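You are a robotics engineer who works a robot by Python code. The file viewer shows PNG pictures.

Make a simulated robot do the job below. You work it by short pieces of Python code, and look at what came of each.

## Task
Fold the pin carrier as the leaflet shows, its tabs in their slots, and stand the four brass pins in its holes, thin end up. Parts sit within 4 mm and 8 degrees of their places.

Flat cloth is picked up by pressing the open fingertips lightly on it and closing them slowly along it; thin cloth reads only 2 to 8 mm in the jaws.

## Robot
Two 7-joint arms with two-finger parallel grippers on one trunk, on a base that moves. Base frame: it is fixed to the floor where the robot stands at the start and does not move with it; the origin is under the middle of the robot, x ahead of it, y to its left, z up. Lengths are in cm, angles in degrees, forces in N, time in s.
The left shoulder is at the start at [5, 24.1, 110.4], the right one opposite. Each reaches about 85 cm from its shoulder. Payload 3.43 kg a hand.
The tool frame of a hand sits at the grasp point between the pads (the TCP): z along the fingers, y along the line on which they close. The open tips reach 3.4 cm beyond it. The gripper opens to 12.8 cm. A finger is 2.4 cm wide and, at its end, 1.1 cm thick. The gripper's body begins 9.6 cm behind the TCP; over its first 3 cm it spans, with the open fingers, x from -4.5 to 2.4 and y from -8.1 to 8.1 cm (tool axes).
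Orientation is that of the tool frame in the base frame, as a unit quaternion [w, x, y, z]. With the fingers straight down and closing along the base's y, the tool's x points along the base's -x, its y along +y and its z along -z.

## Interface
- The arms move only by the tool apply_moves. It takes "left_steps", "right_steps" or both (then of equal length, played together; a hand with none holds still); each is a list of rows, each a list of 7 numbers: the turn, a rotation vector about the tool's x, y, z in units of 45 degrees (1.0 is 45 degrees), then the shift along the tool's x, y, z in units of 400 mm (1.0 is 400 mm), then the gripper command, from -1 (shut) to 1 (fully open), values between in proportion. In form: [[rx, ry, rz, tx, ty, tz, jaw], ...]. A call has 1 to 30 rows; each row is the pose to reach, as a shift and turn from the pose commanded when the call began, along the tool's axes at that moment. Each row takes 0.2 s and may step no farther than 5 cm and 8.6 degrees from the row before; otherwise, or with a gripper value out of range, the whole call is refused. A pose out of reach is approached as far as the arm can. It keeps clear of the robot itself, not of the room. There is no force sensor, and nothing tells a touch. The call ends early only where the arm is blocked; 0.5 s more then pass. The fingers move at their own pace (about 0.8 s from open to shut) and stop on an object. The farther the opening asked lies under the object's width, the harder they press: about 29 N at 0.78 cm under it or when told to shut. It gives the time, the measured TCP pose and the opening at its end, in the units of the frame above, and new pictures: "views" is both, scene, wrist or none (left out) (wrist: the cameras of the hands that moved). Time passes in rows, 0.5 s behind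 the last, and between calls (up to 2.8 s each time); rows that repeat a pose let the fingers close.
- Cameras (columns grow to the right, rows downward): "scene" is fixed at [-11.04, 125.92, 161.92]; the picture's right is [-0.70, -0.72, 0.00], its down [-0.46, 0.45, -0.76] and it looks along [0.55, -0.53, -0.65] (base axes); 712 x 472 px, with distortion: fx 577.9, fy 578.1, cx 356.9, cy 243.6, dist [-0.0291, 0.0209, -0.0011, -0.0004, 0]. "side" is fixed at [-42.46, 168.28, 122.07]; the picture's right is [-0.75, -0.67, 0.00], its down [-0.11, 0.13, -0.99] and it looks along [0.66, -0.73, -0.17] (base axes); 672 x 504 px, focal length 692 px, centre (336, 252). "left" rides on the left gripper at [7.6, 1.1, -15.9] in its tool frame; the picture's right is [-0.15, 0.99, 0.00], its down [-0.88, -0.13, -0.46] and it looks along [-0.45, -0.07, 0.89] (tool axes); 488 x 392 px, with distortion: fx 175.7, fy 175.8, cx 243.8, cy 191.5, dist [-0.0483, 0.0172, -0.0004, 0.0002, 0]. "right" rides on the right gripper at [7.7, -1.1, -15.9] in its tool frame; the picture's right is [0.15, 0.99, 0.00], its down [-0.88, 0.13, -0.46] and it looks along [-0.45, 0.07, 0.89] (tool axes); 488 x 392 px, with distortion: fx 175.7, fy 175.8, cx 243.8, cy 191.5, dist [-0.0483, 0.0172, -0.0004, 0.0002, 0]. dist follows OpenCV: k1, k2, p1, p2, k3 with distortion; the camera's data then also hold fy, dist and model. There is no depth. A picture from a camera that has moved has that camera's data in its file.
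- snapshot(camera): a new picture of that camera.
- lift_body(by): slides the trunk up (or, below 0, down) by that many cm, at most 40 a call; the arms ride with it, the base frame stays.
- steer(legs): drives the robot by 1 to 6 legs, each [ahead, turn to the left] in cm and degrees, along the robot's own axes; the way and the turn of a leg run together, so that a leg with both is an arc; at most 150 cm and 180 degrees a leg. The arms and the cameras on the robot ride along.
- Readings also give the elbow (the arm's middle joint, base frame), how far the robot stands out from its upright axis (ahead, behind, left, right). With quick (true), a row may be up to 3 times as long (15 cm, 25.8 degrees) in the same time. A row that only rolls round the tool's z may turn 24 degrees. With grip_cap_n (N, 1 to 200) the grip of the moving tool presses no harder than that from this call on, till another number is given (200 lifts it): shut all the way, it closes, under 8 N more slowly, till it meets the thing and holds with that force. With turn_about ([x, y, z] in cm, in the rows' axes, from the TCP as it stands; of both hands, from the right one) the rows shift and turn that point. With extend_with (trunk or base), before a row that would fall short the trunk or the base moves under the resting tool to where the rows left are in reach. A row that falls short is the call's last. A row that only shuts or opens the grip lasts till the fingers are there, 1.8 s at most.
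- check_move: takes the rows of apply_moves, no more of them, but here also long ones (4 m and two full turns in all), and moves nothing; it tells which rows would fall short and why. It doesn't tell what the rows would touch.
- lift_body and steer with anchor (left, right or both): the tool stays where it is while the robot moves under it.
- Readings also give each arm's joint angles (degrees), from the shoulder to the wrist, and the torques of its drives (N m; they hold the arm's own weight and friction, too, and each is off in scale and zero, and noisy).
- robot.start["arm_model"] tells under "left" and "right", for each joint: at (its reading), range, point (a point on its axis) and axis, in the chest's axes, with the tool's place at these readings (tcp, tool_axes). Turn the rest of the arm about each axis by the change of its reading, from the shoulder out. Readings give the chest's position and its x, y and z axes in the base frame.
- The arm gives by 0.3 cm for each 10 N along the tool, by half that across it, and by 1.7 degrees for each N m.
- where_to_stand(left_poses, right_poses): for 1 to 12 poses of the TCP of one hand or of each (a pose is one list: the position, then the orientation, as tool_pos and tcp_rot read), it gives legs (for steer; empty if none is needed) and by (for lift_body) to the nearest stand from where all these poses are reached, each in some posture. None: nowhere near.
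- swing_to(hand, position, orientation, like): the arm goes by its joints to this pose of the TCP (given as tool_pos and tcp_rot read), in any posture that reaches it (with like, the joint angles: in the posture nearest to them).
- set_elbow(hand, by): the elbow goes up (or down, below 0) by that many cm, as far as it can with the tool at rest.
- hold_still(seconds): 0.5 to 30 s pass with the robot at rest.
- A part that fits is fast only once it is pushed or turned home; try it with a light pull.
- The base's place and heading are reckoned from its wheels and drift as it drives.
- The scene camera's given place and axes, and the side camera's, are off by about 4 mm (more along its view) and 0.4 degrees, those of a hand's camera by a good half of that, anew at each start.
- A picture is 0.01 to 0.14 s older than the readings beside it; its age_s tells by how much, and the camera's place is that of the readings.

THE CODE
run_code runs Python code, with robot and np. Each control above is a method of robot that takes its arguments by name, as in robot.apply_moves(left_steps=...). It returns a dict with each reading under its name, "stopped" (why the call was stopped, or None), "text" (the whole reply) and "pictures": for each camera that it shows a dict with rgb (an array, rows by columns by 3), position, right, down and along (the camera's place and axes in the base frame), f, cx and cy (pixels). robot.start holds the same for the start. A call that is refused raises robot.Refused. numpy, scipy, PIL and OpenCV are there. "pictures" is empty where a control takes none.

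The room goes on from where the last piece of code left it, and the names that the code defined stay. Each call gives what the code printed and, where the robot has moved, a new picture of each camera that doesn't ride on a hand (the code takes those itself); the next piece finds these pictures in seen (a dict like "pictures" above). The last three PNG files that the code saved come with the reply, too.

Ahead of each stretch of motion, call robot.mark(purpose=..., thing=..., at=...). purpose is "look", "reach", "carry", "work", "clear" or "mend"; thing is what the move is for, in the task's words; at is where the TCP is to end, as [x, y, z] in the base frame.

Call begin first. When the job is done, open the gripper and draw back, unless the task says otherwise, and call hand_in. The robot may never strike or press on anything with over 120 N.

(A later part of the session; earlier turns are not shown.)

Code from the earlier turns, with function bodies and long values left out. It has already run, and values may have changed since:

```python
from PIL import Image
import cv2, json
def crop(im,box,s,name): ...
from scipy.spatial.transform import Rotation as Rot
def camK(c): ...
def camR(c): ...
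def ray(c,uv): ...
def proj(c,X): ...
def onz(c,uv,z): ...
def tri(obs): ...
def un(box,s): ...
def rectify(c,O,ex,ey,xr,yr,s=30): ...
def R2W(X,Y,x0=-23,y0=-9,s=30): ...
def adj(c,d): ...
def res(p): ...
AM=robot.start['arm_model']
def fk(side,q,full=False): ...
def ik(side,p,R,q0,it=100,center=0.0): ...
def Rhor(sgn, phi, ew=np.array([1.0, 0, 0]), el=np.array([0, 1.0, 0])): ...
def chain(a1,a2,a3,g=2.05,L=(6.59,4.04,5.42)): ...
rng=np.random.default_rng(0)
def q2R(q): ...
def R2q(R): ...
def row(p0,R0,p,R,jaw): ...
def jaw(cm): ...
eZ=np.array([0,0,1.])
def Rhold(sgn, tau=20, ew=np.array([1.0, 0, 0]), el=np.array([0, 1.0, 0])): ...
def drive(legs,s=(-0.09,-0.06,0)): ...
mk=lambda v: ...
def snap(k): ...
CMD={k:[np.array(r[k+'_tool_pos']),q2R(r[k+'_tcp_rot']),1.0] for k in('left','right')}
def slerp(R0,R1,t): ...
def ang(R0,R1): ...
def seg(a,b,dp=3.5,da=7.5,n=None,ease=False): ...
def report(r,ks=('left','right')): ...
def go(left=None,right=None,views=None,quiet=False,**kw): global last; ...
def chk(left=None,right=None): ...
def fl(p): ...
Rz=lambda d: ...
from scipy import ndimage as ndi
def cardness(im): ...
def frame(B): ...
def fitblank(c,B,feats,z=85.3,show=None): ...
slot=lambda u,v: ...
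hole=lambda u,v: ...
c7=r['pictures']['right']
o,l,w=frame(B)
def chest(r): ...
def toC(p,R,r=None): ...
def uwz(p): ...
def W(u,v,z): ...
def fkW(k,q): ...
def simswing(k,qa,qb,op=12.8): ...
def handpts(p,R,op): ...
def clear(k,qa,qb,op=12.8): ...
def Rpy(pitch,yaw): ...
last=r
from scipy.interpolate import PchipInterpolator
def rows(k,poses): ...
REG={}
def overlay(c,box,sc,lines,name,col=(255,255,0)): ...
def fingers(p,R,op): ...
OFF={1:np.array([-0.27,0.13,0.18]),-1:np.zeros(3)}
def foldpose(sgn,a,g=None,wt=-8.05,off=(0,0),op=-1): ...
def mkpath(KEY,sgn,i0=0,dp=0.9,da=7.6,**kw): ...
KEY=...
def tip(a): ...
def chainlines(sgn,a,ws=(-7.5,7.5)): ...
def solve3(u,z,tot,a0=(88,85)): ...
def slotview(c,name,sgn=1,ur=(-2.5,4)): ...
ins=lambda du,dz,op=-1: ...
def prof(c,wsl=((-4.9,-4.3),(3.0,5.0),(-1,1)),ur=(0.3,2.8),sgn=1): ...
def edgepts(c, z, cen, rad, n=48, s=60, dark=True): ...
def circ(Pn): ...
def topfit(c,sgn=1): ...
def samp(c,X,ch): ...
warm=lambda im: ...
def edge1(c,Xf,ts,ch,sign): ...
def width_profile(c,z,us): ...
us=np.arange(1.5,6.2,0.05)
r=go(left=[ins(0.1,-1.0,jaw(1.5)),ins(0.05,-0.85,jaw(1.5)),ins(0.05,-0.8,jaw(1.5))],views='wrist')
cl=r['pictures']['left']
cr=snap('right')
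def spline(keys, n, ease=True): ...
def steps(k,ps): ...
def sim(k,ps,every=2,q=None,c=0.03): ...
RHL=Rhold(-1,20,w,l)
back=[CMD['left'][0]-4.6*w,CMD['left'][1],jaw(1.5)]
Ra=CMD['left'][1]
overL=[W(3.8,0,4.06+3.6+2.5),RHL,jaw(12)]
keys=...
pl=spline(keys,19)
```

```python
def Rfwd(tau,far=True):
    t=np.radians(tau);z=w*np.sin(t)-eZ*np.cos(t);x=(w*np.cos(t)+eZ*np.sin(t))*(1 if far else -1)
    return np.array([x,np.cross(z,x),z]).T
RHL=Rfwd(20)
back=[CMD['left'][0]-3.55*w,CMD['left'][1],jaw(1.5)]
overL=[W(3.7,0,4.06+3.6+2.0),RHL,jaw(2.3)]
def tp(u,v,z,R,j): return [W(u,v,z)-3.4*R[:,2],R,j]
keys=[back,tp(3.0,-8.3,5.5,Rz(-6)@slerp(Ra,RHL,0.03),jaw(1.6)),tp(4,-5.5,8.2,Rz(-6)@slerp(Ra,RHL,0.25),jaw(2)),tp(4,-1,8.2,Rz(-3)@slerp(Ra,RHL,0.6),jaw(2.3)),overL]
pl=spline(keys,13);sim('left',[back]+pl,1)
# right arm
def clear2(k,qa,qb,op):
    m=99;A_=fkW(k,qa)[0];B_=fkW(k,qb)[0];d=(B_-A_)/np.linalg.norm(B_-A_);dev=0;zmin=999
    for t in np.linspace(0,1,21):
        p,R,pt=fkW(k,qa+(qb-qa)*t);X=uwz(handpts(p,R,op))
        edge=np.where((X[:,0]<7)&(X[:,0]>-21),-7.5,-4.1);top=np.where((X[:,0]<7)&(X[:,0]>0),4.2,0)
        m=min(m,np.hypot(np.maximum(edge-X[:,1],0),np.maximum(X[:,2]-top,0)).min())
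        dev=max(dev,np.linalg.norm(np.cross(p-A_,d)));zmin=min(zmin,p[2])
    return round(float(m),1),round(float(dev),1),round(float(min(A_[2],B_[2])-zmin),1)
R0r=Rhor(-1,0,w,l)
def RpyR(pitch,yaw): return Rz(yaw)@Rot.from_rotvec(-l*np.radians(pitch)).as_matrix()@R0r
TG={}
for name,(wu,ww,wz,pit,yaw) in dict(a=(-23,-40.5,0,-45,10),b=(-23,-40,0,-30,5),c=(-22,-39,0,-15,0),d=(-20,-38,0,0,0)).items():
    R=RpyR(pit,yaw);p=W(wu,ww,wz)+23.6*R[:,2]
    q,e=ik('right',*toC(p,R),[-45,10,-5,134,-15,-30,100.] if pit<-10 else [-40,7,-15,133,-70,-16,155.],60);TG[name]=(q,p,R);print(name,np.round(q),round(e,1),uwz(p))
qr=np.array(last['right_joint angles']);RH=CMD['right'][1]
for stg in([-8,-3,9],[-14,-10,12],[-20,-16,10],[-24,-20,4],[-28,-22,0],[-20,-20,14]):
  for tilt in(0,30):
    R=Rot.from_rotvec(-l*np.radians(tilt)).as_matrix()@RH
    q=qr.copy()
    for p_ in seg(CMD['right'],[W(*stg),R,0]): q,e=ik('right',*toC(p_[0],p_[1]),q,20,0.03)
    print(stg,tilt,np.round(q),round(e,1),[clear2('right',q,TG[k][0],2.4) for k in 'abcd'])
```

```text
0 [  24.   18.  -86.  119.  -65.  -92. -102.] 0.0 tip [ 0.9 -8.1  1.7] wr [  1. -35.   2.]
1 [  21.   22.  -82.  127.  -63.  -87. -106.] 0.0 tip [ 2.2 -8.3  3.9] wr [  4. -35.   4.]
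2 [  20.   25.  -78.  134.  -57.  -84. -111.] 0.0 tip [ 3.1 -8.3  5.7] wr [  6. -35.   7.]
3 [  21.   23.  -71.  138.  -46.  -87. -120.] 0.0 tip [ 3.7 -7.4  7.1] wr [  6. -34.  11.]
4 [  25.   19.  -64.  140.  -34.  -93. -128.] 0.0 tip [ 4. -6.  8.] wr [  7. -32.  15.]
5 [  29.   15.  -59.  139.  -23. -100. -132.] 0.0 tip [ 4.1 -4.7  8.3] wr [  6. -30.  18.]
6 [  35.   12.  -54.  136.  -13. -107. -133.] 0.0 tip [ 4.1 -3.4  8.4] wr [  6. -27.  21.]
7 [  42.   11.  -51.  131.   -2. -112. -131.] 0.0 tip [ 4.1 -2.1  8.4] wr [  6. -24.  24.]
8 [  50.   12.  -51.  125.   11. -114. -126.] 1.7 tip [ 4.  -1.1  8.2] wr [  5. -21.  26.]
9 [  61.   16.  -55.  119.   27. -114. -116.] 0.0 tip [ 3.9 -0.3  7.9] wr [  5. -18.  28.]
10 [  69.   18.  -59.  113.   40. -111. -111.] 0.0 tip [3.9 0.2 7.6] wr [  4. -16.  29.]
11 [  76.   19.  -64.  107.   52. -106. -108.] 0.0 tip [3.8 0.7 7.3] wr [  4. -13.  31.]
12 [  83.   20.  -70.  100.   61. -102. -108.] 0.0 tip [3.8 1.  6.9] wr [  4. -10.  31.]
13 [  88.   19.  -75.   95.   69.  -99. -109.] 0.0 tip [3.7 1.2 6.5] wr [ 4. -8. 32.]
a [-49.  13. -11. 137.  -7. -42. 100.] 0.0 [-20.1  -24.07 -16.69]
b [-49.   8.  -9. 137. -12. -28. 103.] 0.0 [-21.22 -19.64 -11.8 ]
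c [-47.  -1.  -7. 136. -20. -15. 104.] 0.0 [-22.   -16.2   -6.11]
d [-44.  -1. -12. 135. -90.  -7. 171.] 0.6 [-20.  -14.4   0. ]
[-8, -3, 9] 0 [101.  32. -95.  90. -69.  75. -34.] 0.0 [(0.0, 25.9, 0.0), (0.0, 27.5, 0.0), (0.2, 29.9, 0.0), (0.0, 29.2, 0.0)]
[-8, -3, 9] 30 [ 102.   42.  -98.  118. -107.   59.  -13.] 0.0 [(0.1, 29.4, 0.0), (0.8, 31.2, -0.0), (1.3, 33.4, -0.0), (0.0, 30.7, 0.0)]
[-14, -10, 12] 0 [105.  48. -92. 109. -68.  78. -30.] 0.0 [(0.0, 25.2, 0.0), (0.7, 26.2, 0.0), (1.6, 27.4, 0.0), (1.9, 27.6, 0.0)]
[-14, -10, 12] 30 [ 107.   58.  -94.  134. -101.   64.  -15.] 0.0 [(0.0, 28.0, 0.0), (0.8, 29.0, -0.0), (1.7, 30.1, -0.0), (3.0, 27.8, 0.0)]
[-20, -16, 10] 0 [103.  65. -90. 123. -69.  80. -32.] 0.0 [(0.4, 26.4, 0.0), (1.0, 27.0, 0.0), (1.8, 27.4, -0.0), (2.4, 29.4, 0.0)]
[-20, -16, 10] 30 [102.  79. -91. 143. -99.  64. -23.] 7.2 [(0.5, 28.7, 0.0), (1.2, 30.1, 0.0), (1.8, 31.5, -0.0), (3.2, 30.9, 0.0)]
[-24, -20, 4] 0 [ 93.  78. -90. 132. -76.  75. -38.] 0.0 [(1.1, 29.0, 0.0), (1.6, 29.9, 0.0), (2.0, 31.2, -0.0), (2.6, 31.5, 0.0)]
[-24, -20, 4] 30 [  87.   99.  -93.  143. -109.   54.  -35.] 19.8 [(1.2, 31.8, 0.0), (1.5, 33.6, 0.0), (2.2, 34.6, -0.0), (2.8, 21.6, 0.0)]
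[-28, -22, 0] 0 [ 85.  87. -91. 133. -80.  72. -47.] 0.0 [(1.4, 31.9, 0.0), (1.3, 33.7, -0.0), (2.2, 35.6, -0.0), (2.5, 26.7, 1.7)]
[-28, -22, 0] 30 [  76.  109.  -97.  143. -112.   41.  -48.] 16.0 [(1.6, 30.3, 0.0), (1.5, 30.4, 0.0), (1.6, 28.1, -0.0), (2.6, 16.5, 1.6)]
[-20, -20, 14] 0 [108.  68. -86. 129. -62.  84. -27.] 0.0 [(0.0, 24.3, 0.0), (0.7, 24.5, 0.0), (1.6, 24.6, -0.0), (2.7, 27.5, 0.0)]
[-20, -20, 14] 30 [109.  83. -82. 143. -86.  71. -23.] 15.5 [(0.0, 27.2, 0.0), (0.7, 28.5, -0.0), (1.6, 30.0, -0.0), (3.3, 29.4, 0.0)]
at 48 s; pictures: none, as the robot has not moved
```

```python
import time
Tq={'c':TG['c'][0],'b':TG['b'][0]}
q,e=ik('right',*toC(W(-18.3,-13.2,0),R0r),[-40,2,-12,133,-60,-12,140.],60);Tq['e']=q;print(q,e)
t0=time.time();out=[]
RHr=CMD['right'][1]
while time.time()-t0<45:
    wr=np.array([rng.uniform(-40,-10),rng.uniform(-42,-22),rng.uniform(-2,18)])
    dist=np.linalg.norm(wr-[-25.1,-47.5,25])
    if not 29<dist<36: continue
    az=np.radians(rng.uniform(10,100));el=np.radians(rng.uniform(-70,0))
    z=np.cos(el)*(np.cos(az)*w+np.sin(az)*l)+np.sin(el)*eZ
    ax=np.cross(RHr[:,2],z);R=Rot.from_rotvec(ax/np.linalg.norm(ax)*np.arccos(np.clip(RHr[:,2]@z,-1,1))).as_matrix()@RHr
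    roll=rng.uniform(0,80);R=R@Rz(roll)
    p=W(*wr)+23.6*z
    if uwz(p+3.4*z)[1]>-13: continue
    q=qr.copy();ok=True
    via=[W(-12,-12,8),slerp(RHr,R,0.3),0]
    for p_ in seg(CMD['right'],via,n=3)+seg(via,[p,R,0],n=4):
        q,e=ik('right',*toC(p_[0],p_[1]),q,8,0.0)
        if e>0.5 or q[3]>141: ok=False;break
    if not ok: continue
    for k,qt in Tq.items():
        c=clear2('right',q,qt,2.4)
        if c[0]>1.9 and c[1]<19.5 and c[2]<4.7: out.append((c,k,wr.round(0),np.degrees([az,el]).round(0),round(roll),q.round(0),uwz(p).round(0)))
out.sort(key=lambda x:-x[0][0]);print(len(out))
for x in out[:25]: print(*x)
```

```text
[-42.68  -9.07 -11.49 132.81 -66.52  -2.2  142.12] 1.3875321639354902e-07
83
(7.5, 6.5, 0.0) b [-35. -39.  -2.] [ 62. -22.] 73 [ -33.   75.  -34.  129.   20.   12. -123.] [-15. -29. -11.]
(5.1, 13.4, 0.0) b [-37. -32.   2.] [ 59. -19.] 63 [  31.   86.  -87.  128.   41.   19. -137.] [-18. -21.  -6.]
(5.1, 3.8, 0.0) b [-33. -32.  -0.] [49. -2.] 71 [ -23.   65.  -26.  127.   31.   18. -132.] [-15. -17.  -1.]
(4.9, 15.0, 0.0) b [-33. -34.  -0.] [ 78. -21.] 59 [ 19.  77. -80. 130. -10.  14. -91.] [-11. -30.  -9.]
(4.9, 7.3, 0.0) b [-29. -33.  -1.] [70. -6.] 64 [  -4.   66.  -53.  129.    1.   16. -102.] [ -7. -25.  -4.]
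(4.7, 17.3, 0.0) b [-37. -34.  -1.] [82. -3.] 3 [  39.   82. -101.  125.   10.   41. -161.] [-13. -30.  -2.]
(4.6, 8.0, 0.0) c [-35. -39.  -2.] [ 62. -22.] 73 [ -33.   75.  -34.  129.   20.   12. -123.] [-15. -29. -11.]
(4.6, 15.9, 0.0) b [-37. -34.   1.] [77. -0.] 16 [  42.   85. -103.  128.   18.   42. -156.] [-14. -28.   1.]
(4.6, 5.4, 0.0) b [-34. -30.   1.] [ 65. -14.] 78 [  14.   77.  -66.  126.   19.   17. -100.] [-13. -21.  -5.]
(4.6, 15.5, 0.0) b [-39. -31.  -1.] [66. -8.] 36 [  38.   83.  -96.  121.   29.   36. -149.] [-18. -21.  -4.]
(4.3, 15.2, 0.0) b [-33. -32.  -2.] [88. -3.] 14 [  30.   74.  -89.  124.   -0.   37. -137.] [ -9. -31.  -3.]
(4.2, 17.1, -0.0) b [-30. -33.  -2.] [93. -7.] 23 [  30.   71.  -90.  127.  -13.   30. -115.] [ -7. -34.  -5.]
(4.2, 10.4, 0.0) b [-37. -29.  -1.] [75. -8.] 39 [  33.   78.  -87.  120.   12.   33. -125.] [-14. -23.  -4.]
(4.1, 13.5, -0.0) b [-38. -30.   2.] [72. -6.] 66 [  43.   84.  -95.  125.   19.   34. -103.] [-15. -22.  -1.]
(4.0, 18.4, 0.0) b [-37. -30.   0.] [ 73. -29.] 79 [ 42.  81. -97. 123. -14.  15. -63.] [-17. -24. -11.]
(3.8, 19.4, 0.0) b [-40. -29.  -0.] [ 84. -14.] 14 [  47.   83. -102.  119.   -4.   39. -131.] [-17. -27.  -6.]
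(3.7, 17.3, 0.0) b [-34. -32.   2.] [ 75. -30.] 4 [  36.   80.  -91.  130.  -35.   10. -117.] [-14. -26. -10.]
(3.7, 9.3, 0.0) b [-35. -28.   1.] [ 76. -15.] 66 [ 37.  78. -88. 125.   1.  23. -84.] [-13. -23.  -5.]
(3.7, 15.0, 0.0) b [-39. -26.  -0.] [76. -0.] 71 [ 42.  79. -92. 115.  15.  46. -89.] [-16. -20.  -0.]
(3.4, 12.3, 0.0) b [-27. -31.  -1.] [ 79. -16.] 66 [ 20.  64. -75. 128. -37.  10. -53.] [ -5. -27.  -7.]
(3.4, 2.0, 0.0) c [-33. -32.  -0.] [49. -2.] 71 [ -23.   65.  -26.  127.   31.   18. -132.] [-15. -17.  -1.]
(3.3, 10.5, 0.0) b [-31. -29.  -0.] [ 78. -17.] 5 [  20.   70.  -72.  125.  -25.   17. -124.] [ -9. -24.  -7.]
(3.3, 16.7, 0.0) b [-38. -27.   6.] [61. -7.] 39 [  45.   86.  -87.  126.   30.   26. -136.] [-18. -15.   3.]
(3.3, 15.7, 0.0) b [-38. -27.   2.] [86. -7.] 21 [  48.   82.  -96.  121.   -2.   44. -118.] [-15. -26.  -1.]
(3.2, 8.3, 0.0) b [-30. -27.   2.] [81. -2.] 74 [ 33.  69. -81. 125.   4.  28. -73.] [ -7. -23.   1.]
at 48 s; pictures: none, as the robot has not moved
```

```python
RHr=CMD['right'][1]
def rowsIK(k,q,a,b,n):
    for p_ in seg(a,b,n=n):
        q,e=ik(k,*toC(p_[0],p_[1]),q,8,0.0)
        if e>0.5 or q[3]>140: return None
    return q
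eff=lambda a,b:max(np.linalg.norm(a[0]-b[0])/4,ang(a[1],b[1])/7.5)
Ss=[];Ts=[];t0=time.time()
upR=[CMD['right'][0]+[0,0,4],RHr,0]
while len(Ss)<150:
    p=W(rng.uniform(-35,-8),rng.uniform(-14,6),rng.uniform(8,26));R=Rot.from_rotvec(np.radians(rng.uniform(-45,10))*l+np.radians(rng.uniform(-35,15))*w).as_matrix()@RHr@Rz(rng.uniform(-10,45))
    q=rowsIK('right',qr,upR,[p,R,0],4)
    if q is not None: Ss.append((q,p,R,eff(upR,[p,R])))
preR=[W(-18.3,-12.5,1),R0r,0];qe=np.array([-39.4,7.1,-14.6,133.4,-72,-16.1,158.])
while len(Ts)<150:
    p=W(rng.uniform(-38,-8),rng.uniform(-10,8),rng.uniform(5,20));R=RpyR(rng.uniform(-30,20),rng.uniform(-20,30))@Rz(rng.uniform(-45,0))
    q=rowsIK('right',qe,preR,[p,R,0],4)
    if q is not None and q[6]<165: Ts.append((q,p,R,eff(preR,[p,R])))
def fkfast(k,Q):
    m=AM[k];n=len(Q);R=np.tile(np.eye(3),(n,1,1));t=np.zeros((n,3))
    for i in range(7):
        p=np.array(m['point'][i]);a=np.array(m['axis'][i]);a=a/np.linalg.norm(a)
        Ri=Rot.from_rotvec(np.outer(np.radians(Q[:,i]-m['at'][i]),a)).as_matrix()
        t=t+np.einsum('nij,nj->ni',R,p-Ri@p);R=R@Ri
    cp,cRm=chest(last);return cp+(R@np.array(m['tcp'])+t)@cRm.T,cRm@R@np.array(m['tool_axes']).T
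HP=handpts(np.zeros(3),np.eye(3),2.4)
def ev(qa,qb,k='right'):
    p,R=fkfast(k,qa+np.outer(np.linspace(0,1,17),qb-qa));X=uwz(p[:,None]+np.einsum('nij,mj->nmi',R,HP)).reshape(-1,3)
    edge=np.where((X[:,0]<7)&(X[:,0]>-21),-7.5,-4.1)
    m=np.sqrt(np.maximum(edge-X[:,1],0)**2+np.maximum(X[:,2],0)**2+np.maximum(-31-X[:,0],0)**2).min()
    d=(p[-1]-p[0]);L_=np.linalg.norm(d);d/=L_;s_=np.clip((p-p[0])@d,0,L_)
    return m,np.linalg.norm(p-p[0]-np.outer(s_,d),axis=1).max(),min(p[0,2],p[-1,2])-p[:,2].min(),X[:,0].max(),np.linalg.norm(np.diff(p,axis=0),axis=1).sum()
out=[]
for S_ in Ss:
    for T_ in Ts:
        if time.time()-t0>70: break
        c=ev(S_[0],T_[0])
        if c[0]>4.5 and c[1]<18.5 and c[2]<4.5 and c[3]<-3: out.append((S_[3]+T_[3]+c[4]/8,np.round(c,1),S_,T_))
out.sort(key=lambda x:x[0]);print(len(out),time.time()-t0)
for x in out[:12]: print(round(x[0],1),x[1],'S',x[2][0].round(0),uwz(x[2][1]).round(0),'T',x[3][0].round(0),uwz(x[3][1]).round(0))
```

```text
1128 38.46736145019531
12.8 [ 5.2  7.9  0.4 -4.  38.5] S [102.  44. -96.  92. -67.  71. -46.] [-15.  -1.   9.] T [-43.  80.  26. 125.   7. -10. 152.] [-34.  -2.  10.]
13.2 [ 5.5  8.4  0.1 -4.1 33.3] S [102.  44. -96.  92. -67.  71. -46.] [-15.  -1.   9.] T [  5.  83. -19. 129.   4. -17. 128.] [-28.  -1.  12.]
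13.3 [ 5.4  5.7  0.  -6.6 36.2] S [102.  44. -96.  92. -67.  71. -46.] [-15.  -1.   9.] T [-21.  96.   3. 119.  20. -13. 145.] [-37.   1.   8.]
13.5 [ 4.9  8.   0.7 -9.2 32.5] S [ 99.  50. -96.  89. -75.  60. -56.] [-20.   6.  10.] T [-43.  80.  26. 125.   7. -10. 152.] [-34.  -2.  10.]
13.6 [ 5.4 16.3  0.  -3.2 36.8] S [109.  60. -90.  94. -58.  75. -37.] [-23.  -2.  20.] T [-24.  52.  -4. 136. -33. -16. 151.] [-24.  -7.   8.]
13.7 [ 5.7  9.   0.  -5.4 38.2] S [107.  41. -98.  82. -62.  81. -30.] [-18.   0.  13.] T [-43.  80.  26. 125.   7. -10. 152.] [-34.  -2.  10.]
13.7 [ 5.3  7.3  0.3 -3.9 36.6] S [102.  44. -96.  92. -67.  71. -46.] [-15.  -1.   9.] T [-15.  68.   9. 116. -29.   6. 151.] [-35.   1.  15.]
13.7 [  5.4   8.3   0.1 -10.   32.3] S [101.  52. -96.  87. -62.  74. -41.] [-22.   0.  10.] T [-43.  80.  26. 125.   7. -10. 152.] [-34.  -2.  10.]
13.8 [ 5.4 15.   0.  -6.  36.2] S [ 97.  77. -99. 112. -81.  37. -50.] [-28.   1.  10.] T [-24.  52.  -4. 136. -33. -16. 151.] [-24.  -7.   8.]
13.9 [ 5.3  8.9  0.  -4.5 39.8] S [107.  40. -98.  83. -58.  87. -27.] [-17.  -3.  13.] T [-43.  80.  26. 125.   7. -10. 152.] [-34.  -2.  10.]
13.9 [ 6.5  8.2  0.  -7.2 36.8] S [105.  60. -97. 109. -67.  66. -27.] [-18.  -6.  11.] T [-43.  80.  26. 125.   7. -10. 152.] [-34.  -2.  10.]
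13.9 [  5.3   4.6   0.  -12.2  29.8] S [ 99.  50. -96.  89. -75.  60. -56.] [-20.   6.  10.] T [-21.  96.   3. 119.  20. -13. 145.] [-37.   1.   8.]
at 48 s; pictures: none, as the robot has not moved
```

```python
def mkS(v):
    p=W(*v[:3]);R=Rot.from_rotvec(np.radians(v[3])*l+np.radians(v[4])*w).as_matrix()@RHr@Rz(v[5]);q=rowsIK('right',qr,upR,[p,R,0],3)
    return None if q is None else (q,p,R,eff(upR,[p,R]))
def score(S_,qt):
    p,R,pt=fkW('right',qt);c=ev(S_[0],qt)
    pen=3*(max(0,6.5-c[0])+max(0,c[1]-16)+max(0,c[2]-3.5)+max(0,c[3]+3))+0.5*(max(0,qt[1]-45)+max(0,qt[5]+18)+max(0,qt[6]-152)+max(0,qt[3]-136)+max(0,qt[4]+25))
    return S_[3]+1.5*eff(preR,[p,R])+c[4]/8+pen,c
v=np.array([-22,-2,18,-10,0,10.]);qt=np.array([-24,52,-4,136,-33,-16,151.]);S_=mkS(v);bs,c=score(S_,qt);t0=time.time()
while time.time()-t0<40:
    if rng.random()<0.2:
        v2=v+rng.normal(0,1,6)*[1.5,1.5,1.5,4,4,5];v2[5]=np.clip(v2[5],-10,45);S2=mkS(v2);q2=qt
        if S2 is None: continue
    else: v2=v;S2=S_;q2=qt+rng.normal(0,2.5,7)*(rng.random(7)<0.5)
    s2,c2=score(S2,q2)
    if s2<bs: bs,c,v,S_,qt=s2,c2,v2,S2,q2
pT,RT,_=fkW('right',qt)
print(bs,np.round(c,1),v,S_[0].round(0),qt.round(0),uwz(pT),RT[:,2]@np.array([l,w,eZ]).T,ang(RT,R0r))
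simswing('right',S_[0],qt,2.4)
```

```text
13.841208170668075 [ 6.5 12.7  0.  -3.1 33.6] [-19.49  -4.77  13.54 -12.24  30.17   1.39] [ 91.  68. -85. 104. -51.  59. -65.] [-16.  45. -10. 135. -38. -25. 142.] [-25.11  -4.53   9.97] [0.21 0.97 0.09] 25.75544769891056
[ 91.  68. -85. 104. -51.  59. -65.] tcp [-19.  -5.  14.] tips [-17.  -3.  12.] [-17.  -6.  11.] wrist [-38.  -9.  28.] elb [-53. -34.  25.]
[ 80.  66. -78. 107. -49.  50. -44.] tcp [-15.  -5.  13.] tips [-13.  -3.  11.] [-12.  -6.  12.] wrist [-35.  -9.  25.] elb [-53. -33.  23.]
[ 69.  63. -70. 110. -48.  42. -24.] tcp [-11.  -5.  13.] tips [-9. -3. 11.] [-8. -6. 13.] wrist [-33. -10.  22.] elb [-52. -33.  20.]
[ 59.  61. -63. 113. -47.  33.  -3.] tcp [-9. -6. 14.] tips [-6. -4. 12.] [-5. -6. 15.] wrist [-31. -12.  19.] elb [-52. -33.  17.]
[ 48.  59. -55. 116. -46.  25.  18.] tcp [-7. -6. 15.] tips [-4. -5. 13.] [-4. -5. 16.] wrist [-29. -13.  17.] elb [-51. -34.  14.]
[ 37.  57. -48. 119. -44.  17.  38.] tcp [-7. -6. 16.] tips [-4. -5. 14.] [-4. -4. 17.] wrist [-29. -15.  15.] elb [-50. -36.  11.]
[ 26.  54. -40. 123. -43.   8.  59.] tcp [-8. -5. 16.] tips [-5. -4. 15.] [-6. -2. 18.] wrist [-28. -17.  13.] elb [-50. -38.   9.]
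[ 16.  52. -33. 126. -42.   0.  80.] tcp [-11.  -4.  16.] tips [-7. -3. 16.] [-10.  -1.  17.] wrist [-28. -20.  11.] elb [-49. -41.   6.]
[  5.  50. -25. 129. -41.  -8. 100.] tcp [-15.  -3.  15.] tips [-12.  -2.  16.] [-14.   0.  15.] wrist [-29. -22.  10.] elb [-48. -44.   5.]
[ -6.  48. -18. 132. -40. -17. 121.] tcp [-20.  -4.  13.] tips [-17.  -1.  14.] [-19.   0.  12.] wrist [-29. -25.   9.] elb [-48. -48.   4.]
[-16.  45. -10. 135. -38. -25. 142.] tcp [-25.  -5.  10.] tips [-24.  -2.  12.] [-25.  -1.   9.] wrist [-30. -27.   8.] elb [-47. -52.   3.]
at 48 s; pictures: none, as the robot has not moved
```

```python
swingR=(pT,RT,qt);stageR=[S_[1],S_[2],jaw(2.4)]
r=go(left=seg(CMD['left'],back,n=3,ease=True),views='wrist')
cl=r['pictures']['left'];cr=snap('right')
topfit(cr);print(width_profile(cr,4.06,us))
slotview(cr,'a.png')
im=rectify(cl,W(0,-7.5,0),-l,-eZ,(-8,5),(-6,2),100)
Image.fromarray((255*(im/255.)**0.6).astype(np.uint8)).save('b.png')
```

```text
left pos [18.   51.02 87.09] err(u,w,z) [0.05 0.03 0.1 ] rot err [0.16 0.01 0.16] open 1.51 
   q [28.1, 17.9, -90.0, 118.9, -62.2, -95.8, -99.6] tq [6.35, -2.06, 2.95, 4.85, -1.36, -0.02, 0.1]
right pos [30.8  48.17 88.91] err(u,w,z) [0.25 0.02 0.52] rot err [-0.12  0.34 -0.22] open 6.89 
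   q [96.9, 22.9, -99.6, 78.6, -70.0, 68.2, -38.3] tq [12.08, -0.35, 3.16, -0.02, -0.24, 0.18, -0.13]
t 48.9 stopped None chest [-21.96, 41.65, 110.33]
holes [[3.829, -3.857, 1.731], [3.824, 4.165, 1.729]] spacing 8.022827231198017
(np.float64(-0.14927537435802937), np.float64(15.060358477522232), np.float64(0.024207236498457695))
at 49 s; pictures: scene, side, a.png, b.png
```

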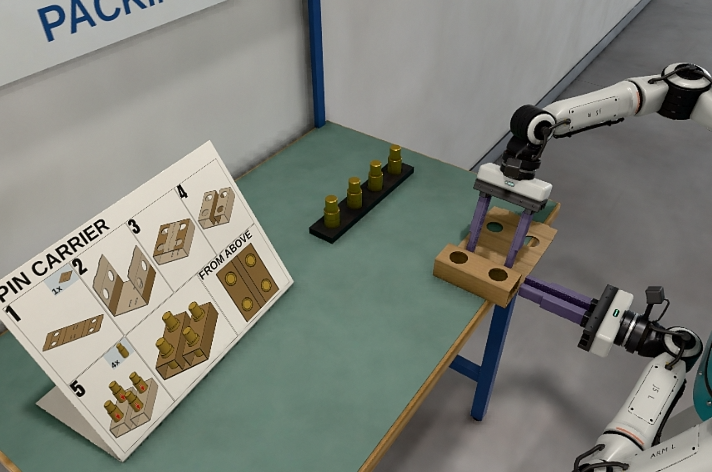

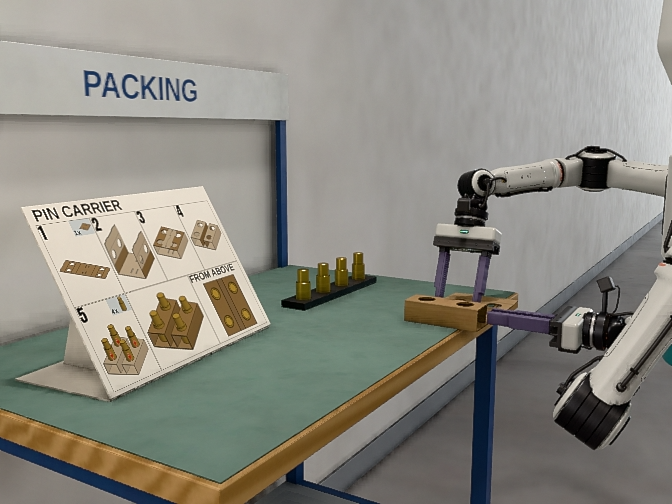

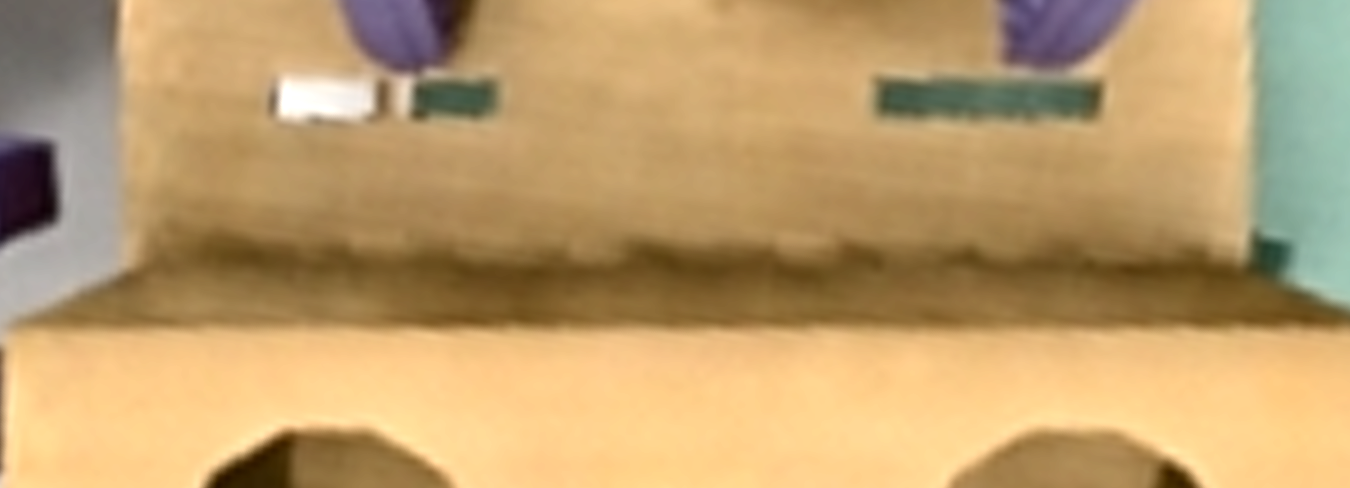

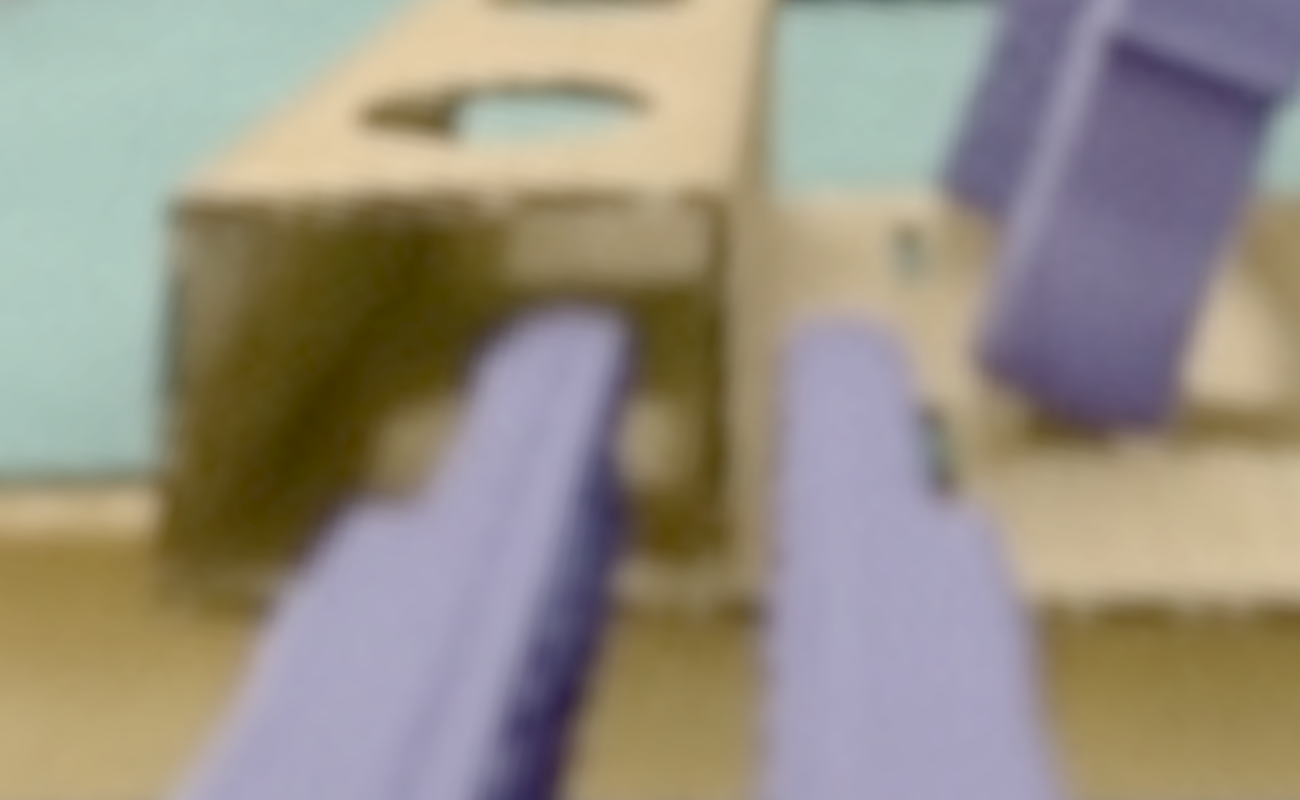

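```python
robot.mark(purpose='reach',thing='right end panel of the pin carrier',at=fl(W(-18.1,-8.05,-0.1)))
keys=[CMD['right'],[CMD['right'][0]+[0,0,3.5]-1.2*l,RHr,jaw(6)],stageR]
ps=spline(keys,8);print(steps('right',ps))
r=go(right=ps)
c=ev(np.array(r['right_joint angles']),swingR[2]);print(np.round(c,1))
```

```text
(np.float64(2.9878298225820057), np.float64(5.548576709909996))
left pos [18.19 51.02 86.98] err(u,w,z) [ 0.01  0.22 -0.01] rot err [0.16 0.01 0.32] open 1.51 
   q [28.1, 17.9, -90.1, 118.6, -62.3, -95.7, -99.3] tq [6.17, -2.91, 2.64, 4.84, -1.27, 0.03, 0.11]
right pos [28.21 32.36 98.96] err(u,w,z) [ 0.2  -0.05  0.12] rot err [-0.24 -0.07 -0.1 ] open 2.38 
   q [89.2, 67.9, -83.4, 104.2, -51.5, 58.4, -64.1] tq [10.97, -0.5, 6.28, 0.03, 0.67, -0.66, -0.04]
t 51.0 stopped None chest [-21.87, 41.64, 110.7]
[ 6.8 12.5  0.  -3.2 33.3]
at 51 s; pictures: scene, side
```

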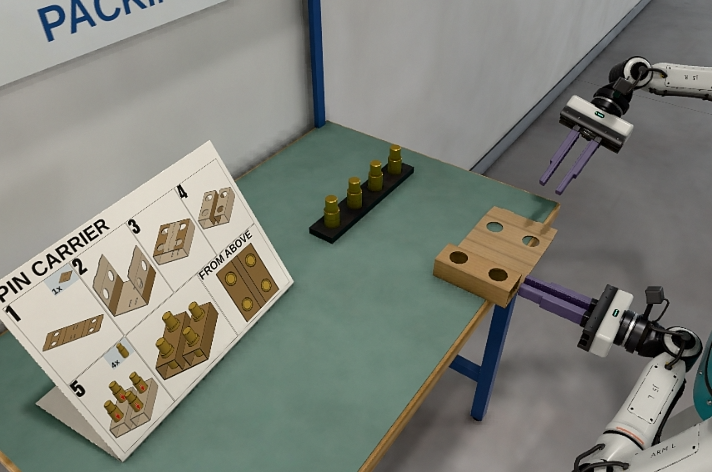

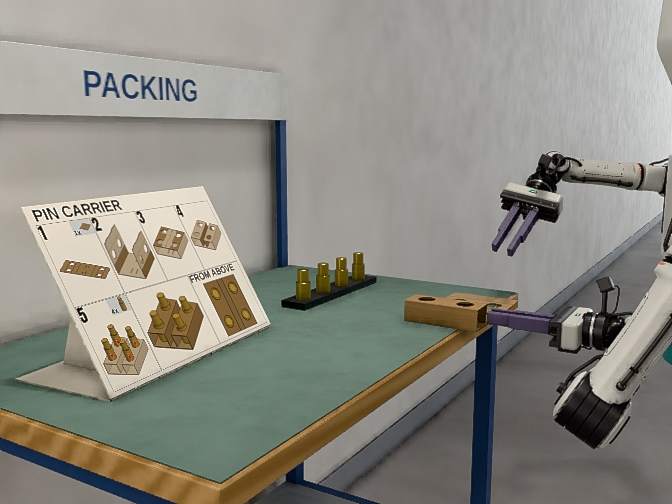

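```python
cr=snap('right');uv=proj(cr,W(1,0,1));print(uv,uwz(cr['position']))
box=(int(uv[0])-70,int(uv[1])-50,int(uv[0])+70,int(uv[1])+60)
im=cr['rgb'];crop((255*(im/255.)**0.7).astype(np.uint8),box,9,'a.png')
```

```text
[249.69 127.18] [-26.54  -9.38  29.17]
at 51 s; pictures: a.png
```

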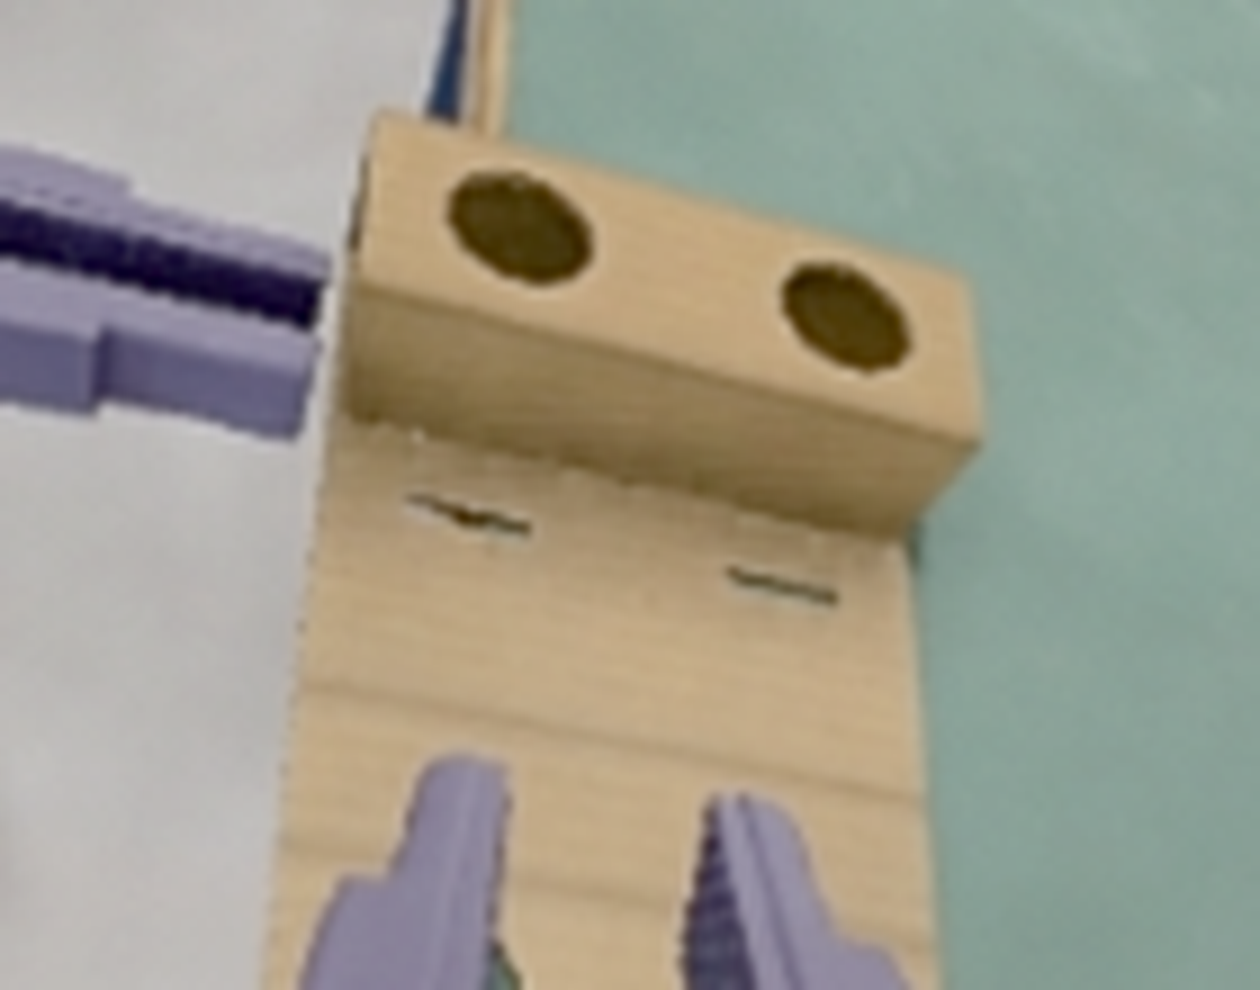

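```python
r=robot.swing_to(hand='right',position=fl(swingR[0]),orientation=R2q(swingR[1]),like=[float(x) for x in swingR[2]]);last=r
CMD['right']=[np.array(fl(swingR[0])),swingR[1],jaw(2.4)];report(r)
OFF[-1]=np.array([-0.2,0.0,0.0]);G=2.1
preR=foldpose(-1,(0,0,0),wt=-12.8,op=jaw(2.4))
keys=[CMD['right'],tp(-21.5,-8.3,6.0,slerp(CMD['right'][1],R0r,0.6),jaw(2.4)),preR]
pr=spline(keys,8);print(steps('right',pr))
sim('right',pr+[foldpose(-1,a) for a in KEY],1)
chk(right=pr+[foldpose(-1,a) for a in KEY]+[foldpose(-1,(90,90,90))])
overL=[W(3.6,0,4.06+3.6+1.5),RHL,jaw(2.3)]
keys=[CMD['left'],tp(2.6,-8.4,5.5,Rz(-6)@slerp(Ra,RHL,0.03),jaw(1.6)),tp(4,-5.5,8.2,Rz(-6)@slerp(Ra,RHL,0.25),jaw(2)),tp(4,-1,8.0,Rz(-3)@slerp(Ra,RHL,0.6),jaw(2.3)),overL]
pl=spline(keys,13);print(steps('left',pl));chk(left=pl)
```

```text
left pos [18.18 51.   86.98] err(u,w,z) [-0.01  0.2  -0.01] rot err [0.16 0.01 0.16] open 1.51 
   q [28.6, 17.9, -90.4, 118.8, -61.9, -96.2, -99.4] tq [6.48, -2.78, 3.0, 5.17, -1.19, 0.0, 0.09]
right pos [29.42 26.67 95.33] err(u,w,z) [ 0.01 -0.14  0.06] rot err [-0.03 -0.02 -0.04] open 2.38 
   q [-9.0, 60.4, -23.3, 135.3, -51.8, -36.6, 163.9] tq [4.59, 5.77, 4.41, 4.69, -0.72, -0.05, -0.01]
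t 56.0 stopped None chest [-21.93, 41.72, 110.24]
(np.float64(2.193837508592361), np.float64(3.8503911162293485))
0 [-17.  52. -16. 138. -50. -34. 157.] 0.0 tip [-23.9  -3.1   9.8] wr [-29. -29.   7.]
1 [-24.  42. -13. 141. -49. -30. 149.] 0.0 tip [-23.3  -5.    9. ] wr [-28. -32.   7.]
2 [-29.  32. -11. 142. -49. -26. 143.] 0.0 tip [-22.6  -6.7   7.9] wr [-26. -33.   6.]
3 [-33.  22. -11. 142. -49. -22. 138.] 0.0 tip [-21.8  -7.9   6.6] wr [-24. -35.   5.]
4 [-36.  13. -11. 141. -49. -17. 133.] 0.0 tip [-21.   -8.7   5.1] wr [-23. -36.   4.]
5 [-39.   4. -11. 139. -49. -11. 130.] 0.0 tip [-20.1  -9.2   3.4] wr [-21. -36.   3.]
6 [-41.  -4. -11. 136. -49.  -6. 126.] 0.0 tip [-19.2  -9.4   1.6] wr [-20. -36.   1.]
7 [-42. -10. -11. 132. -47.  -2. 122.] 0.0 tip [-18.3  -9.4  -0.1] wr [-18. -36.  -0.]
8 [-30.  -6. -12. 128. -43. -10. 121.] 0.0 tip [-18.3  -4.7  -0.1] wr [-18. -32.  -0.]
9 [-27.   2. -18. 133. -50. -21. 109.] 0.0 tip [-17.9  -4.7   2.8] wr [-18. -32.   3.]
10 [-14.  14. -34. 138. -55. -46.  72.] 0.0 tip [-14.7  -4.7   7.6] wr [-15. -32.   8.]
11 [  5.  11. -55. 133. -61. -68.   7.] 0.0 tip [-7.1 -4.6 10.1] wr [ -7. -32.  10.]
12 [ 14.   9. -67. 122. -64. -77. -49.] 0.0 tip [-2.  -4.7  7.6] wr [ -2. -32.   8.]
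13 [ 19.  11. -74. 117. -64. -81. -91.] 0.0 tip [-0.8 -4.6  5. ] wr [ -1. -32.   5.]
14 [  18.   12.  -74.  117.  -64.  -81. -101.] 0.0 tip [-1.5 -4.7  4.1] wr [ -2. -32.   4.]
15 [  17.   15.  -73.  117.  -65.  -79. -106.] 0.0 tip [-2.9 -4.7  2.5] wr [ -3. -32.   2.]
16 [  15.   13.  -72.  116.  -66.  -78. -105.] 0.0 tip [-2.2 -4.7  2.8] wr [ -2. -32.   3.]
17 [  15.   12.  -72.  115.  -67.  -77. -108.] 0.0 tip [-1.5 -4.7  2.6] wr [ -2. -32.   3.]
right hand would fall short: row 13, 14, 15, 16, 17, 18, 19 (row 13: the arm would meet the other arm; short by 3.6 cm and 42.0 degrees; the last pose is in reach with the trunk moved by 10.0 cm; with extend_with the robot looks for a place from which the rows are in reach)
(np.float64(2.6706809189626597), np.float64(6.672510759230214))
left hand would fall short: row 1 (row 1: the arm would meet the robot's body; short by 0.6 cm and 1.0 degrees; another posture of the arm reaches the last pose; with extend_with the robot looks for a place from which the rows are in reach)
at 56 s; pictures: scene, side
```

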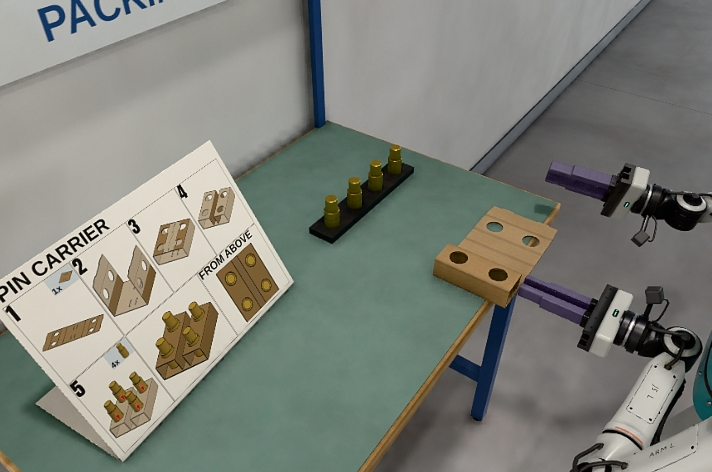

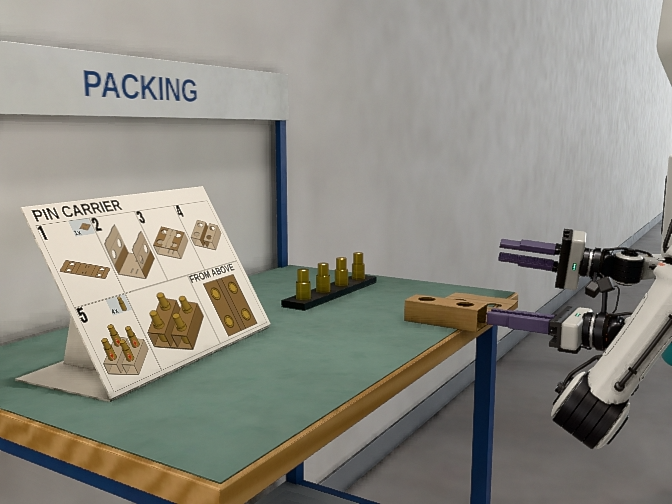

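```python
pHL=W(3.6,0,4.03+3.6)
for yaw,wt_,pf in((-8,-8.1,0.05),(-12,-8.1,0.08),(-12,-8.0,0.12)):
    keys=[CMD['left'],tp(2.6,wt_,5.2,Rz(yaw)@slerp(Ra,RHL,pf),jaw(1.6)),tp(4,-5.5,8.2,Rz(yaw)@slerp(Ra,RHL,0.28),jaw(2)),tp(4,-1,8.0,Rz(yaw/2)@slerp(Ra,RHL,0.62),jaw(2.3)),overL]
    pl=spline(keys,13);pr=spline([CMD['right'],tp(-21.5,-8.3,6.0,slerp(CMD['right'][1],R0r,0.6),jaw(2.4)),preR],13)
    fr=[foldpose(-1,a) for a in KEY]+[foldpose(-1,(90,90,90))]
    print(yaw,steps('left',pl));chk(left=pl+[[pHL,RHL,jaw(2.3)]]*len(fr),right=pr+fr)
```

```text
-8 (np.float64(2.56889966909425), np.float64(6.559947243322594))
every row is in reach
-12 (np.float64(2.567927000752461), np.float64(6.834507534720277))
every row is in reach
-12 (np.float64(3.022164029341785), np.float64(6.713522147137979))
every row is in reach
at 56 s; pictures: scene, side
```

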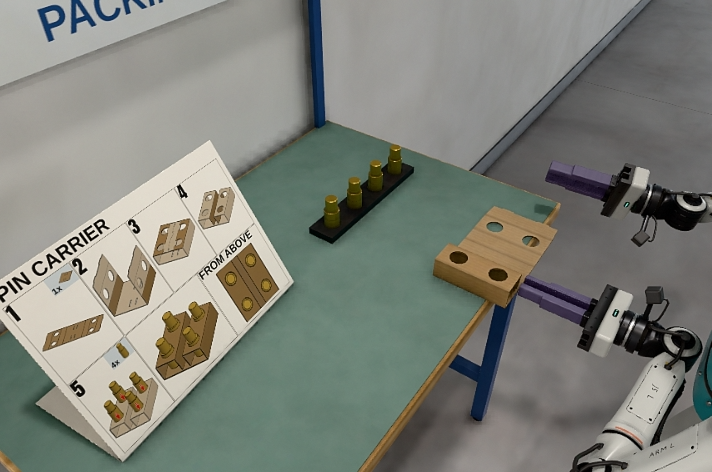

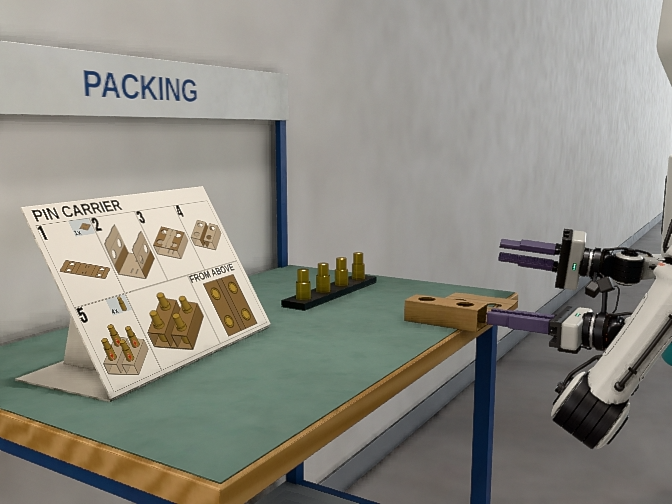

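```python
yaw=-8
keys=[CMD['left'],tp(2.6,-8.25,5.4,Rz(yaw)@slerp(Ra,RHL,0.05),jaw(1.6)),tp(4,-5.5,8.2,Rz(yaw)@slerp(Ra,RHL,0.28),jaw(2)),tp(4,-1,8.0,Rz(yaw/2)@slerp(Ra,RHL,0.62),jaw(2.3)),overL]
pl=spline(keys,13)
t=robot.check_move(left_steps=rows('left',pl),right_steps=rows('right',pr))['text'];print(t)
if 'every row' in t:
    robot.mark(purpose='reach',thing='top of the left tube and right end panel of the pin carrier',at=fl(pHL))
    r=go(left=pl,right=pr,views='both')
    cl=r['pictures']['left'];cr=r['pictures']['right'];cs=r['pictures']['scene'];cd=snap('side')
    crop(cl['rgb'],(120,40,370,250),5,'a.png');crop(cr['rgb'],(140,0,340,230),5,'b.png')
    outR=[[W(-u,v,0) for u,v in((6.6,7.5),(16.02,7.5),(19.87,7.2),(19.87,-7.2),(16.02,-7.5),(6.6,-7.5))],[W(-16.02,7.5,0),W(-16.02,-7.5,0)]]
    overlay(adj(cs,REG['scene']),(480,195,600,275),10,fingers(CMD['right'][0],CMD['right'][1],2.38)+outR,'c.png');
```

```text
every row is in reach
left pos [28.86 55.75 94.53] err(u,w,z) [-0.01  0.1   0.07] rot err [-0.12  0.02 -0.18] open 2.19 
   q [68.9, 10.1, -51.4, 94.8, 47.1, -115.8, -119.7] tq [13.42, -0.79, 4.4, 2.56, -0.46, 0.11, 0.04]
right pos [20.3  31.9  85.26] err(u,w,z) [0.03 0.12 0.09] rot err [ 0.23  0.02 -0.22] open 2.38 
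   q [-31.5, 19.7, -27.6, 132.4, -80.3, -33.7, 169.4] tq [0.23, 0.44, -0.01, 6.87, -0.46, 0.16, -0.05]
t 59.4 stopped None chest [-21.94, 41.69, 110.36]
at 59 s; pictures: scene, side, a.png, b.png, c.png
```

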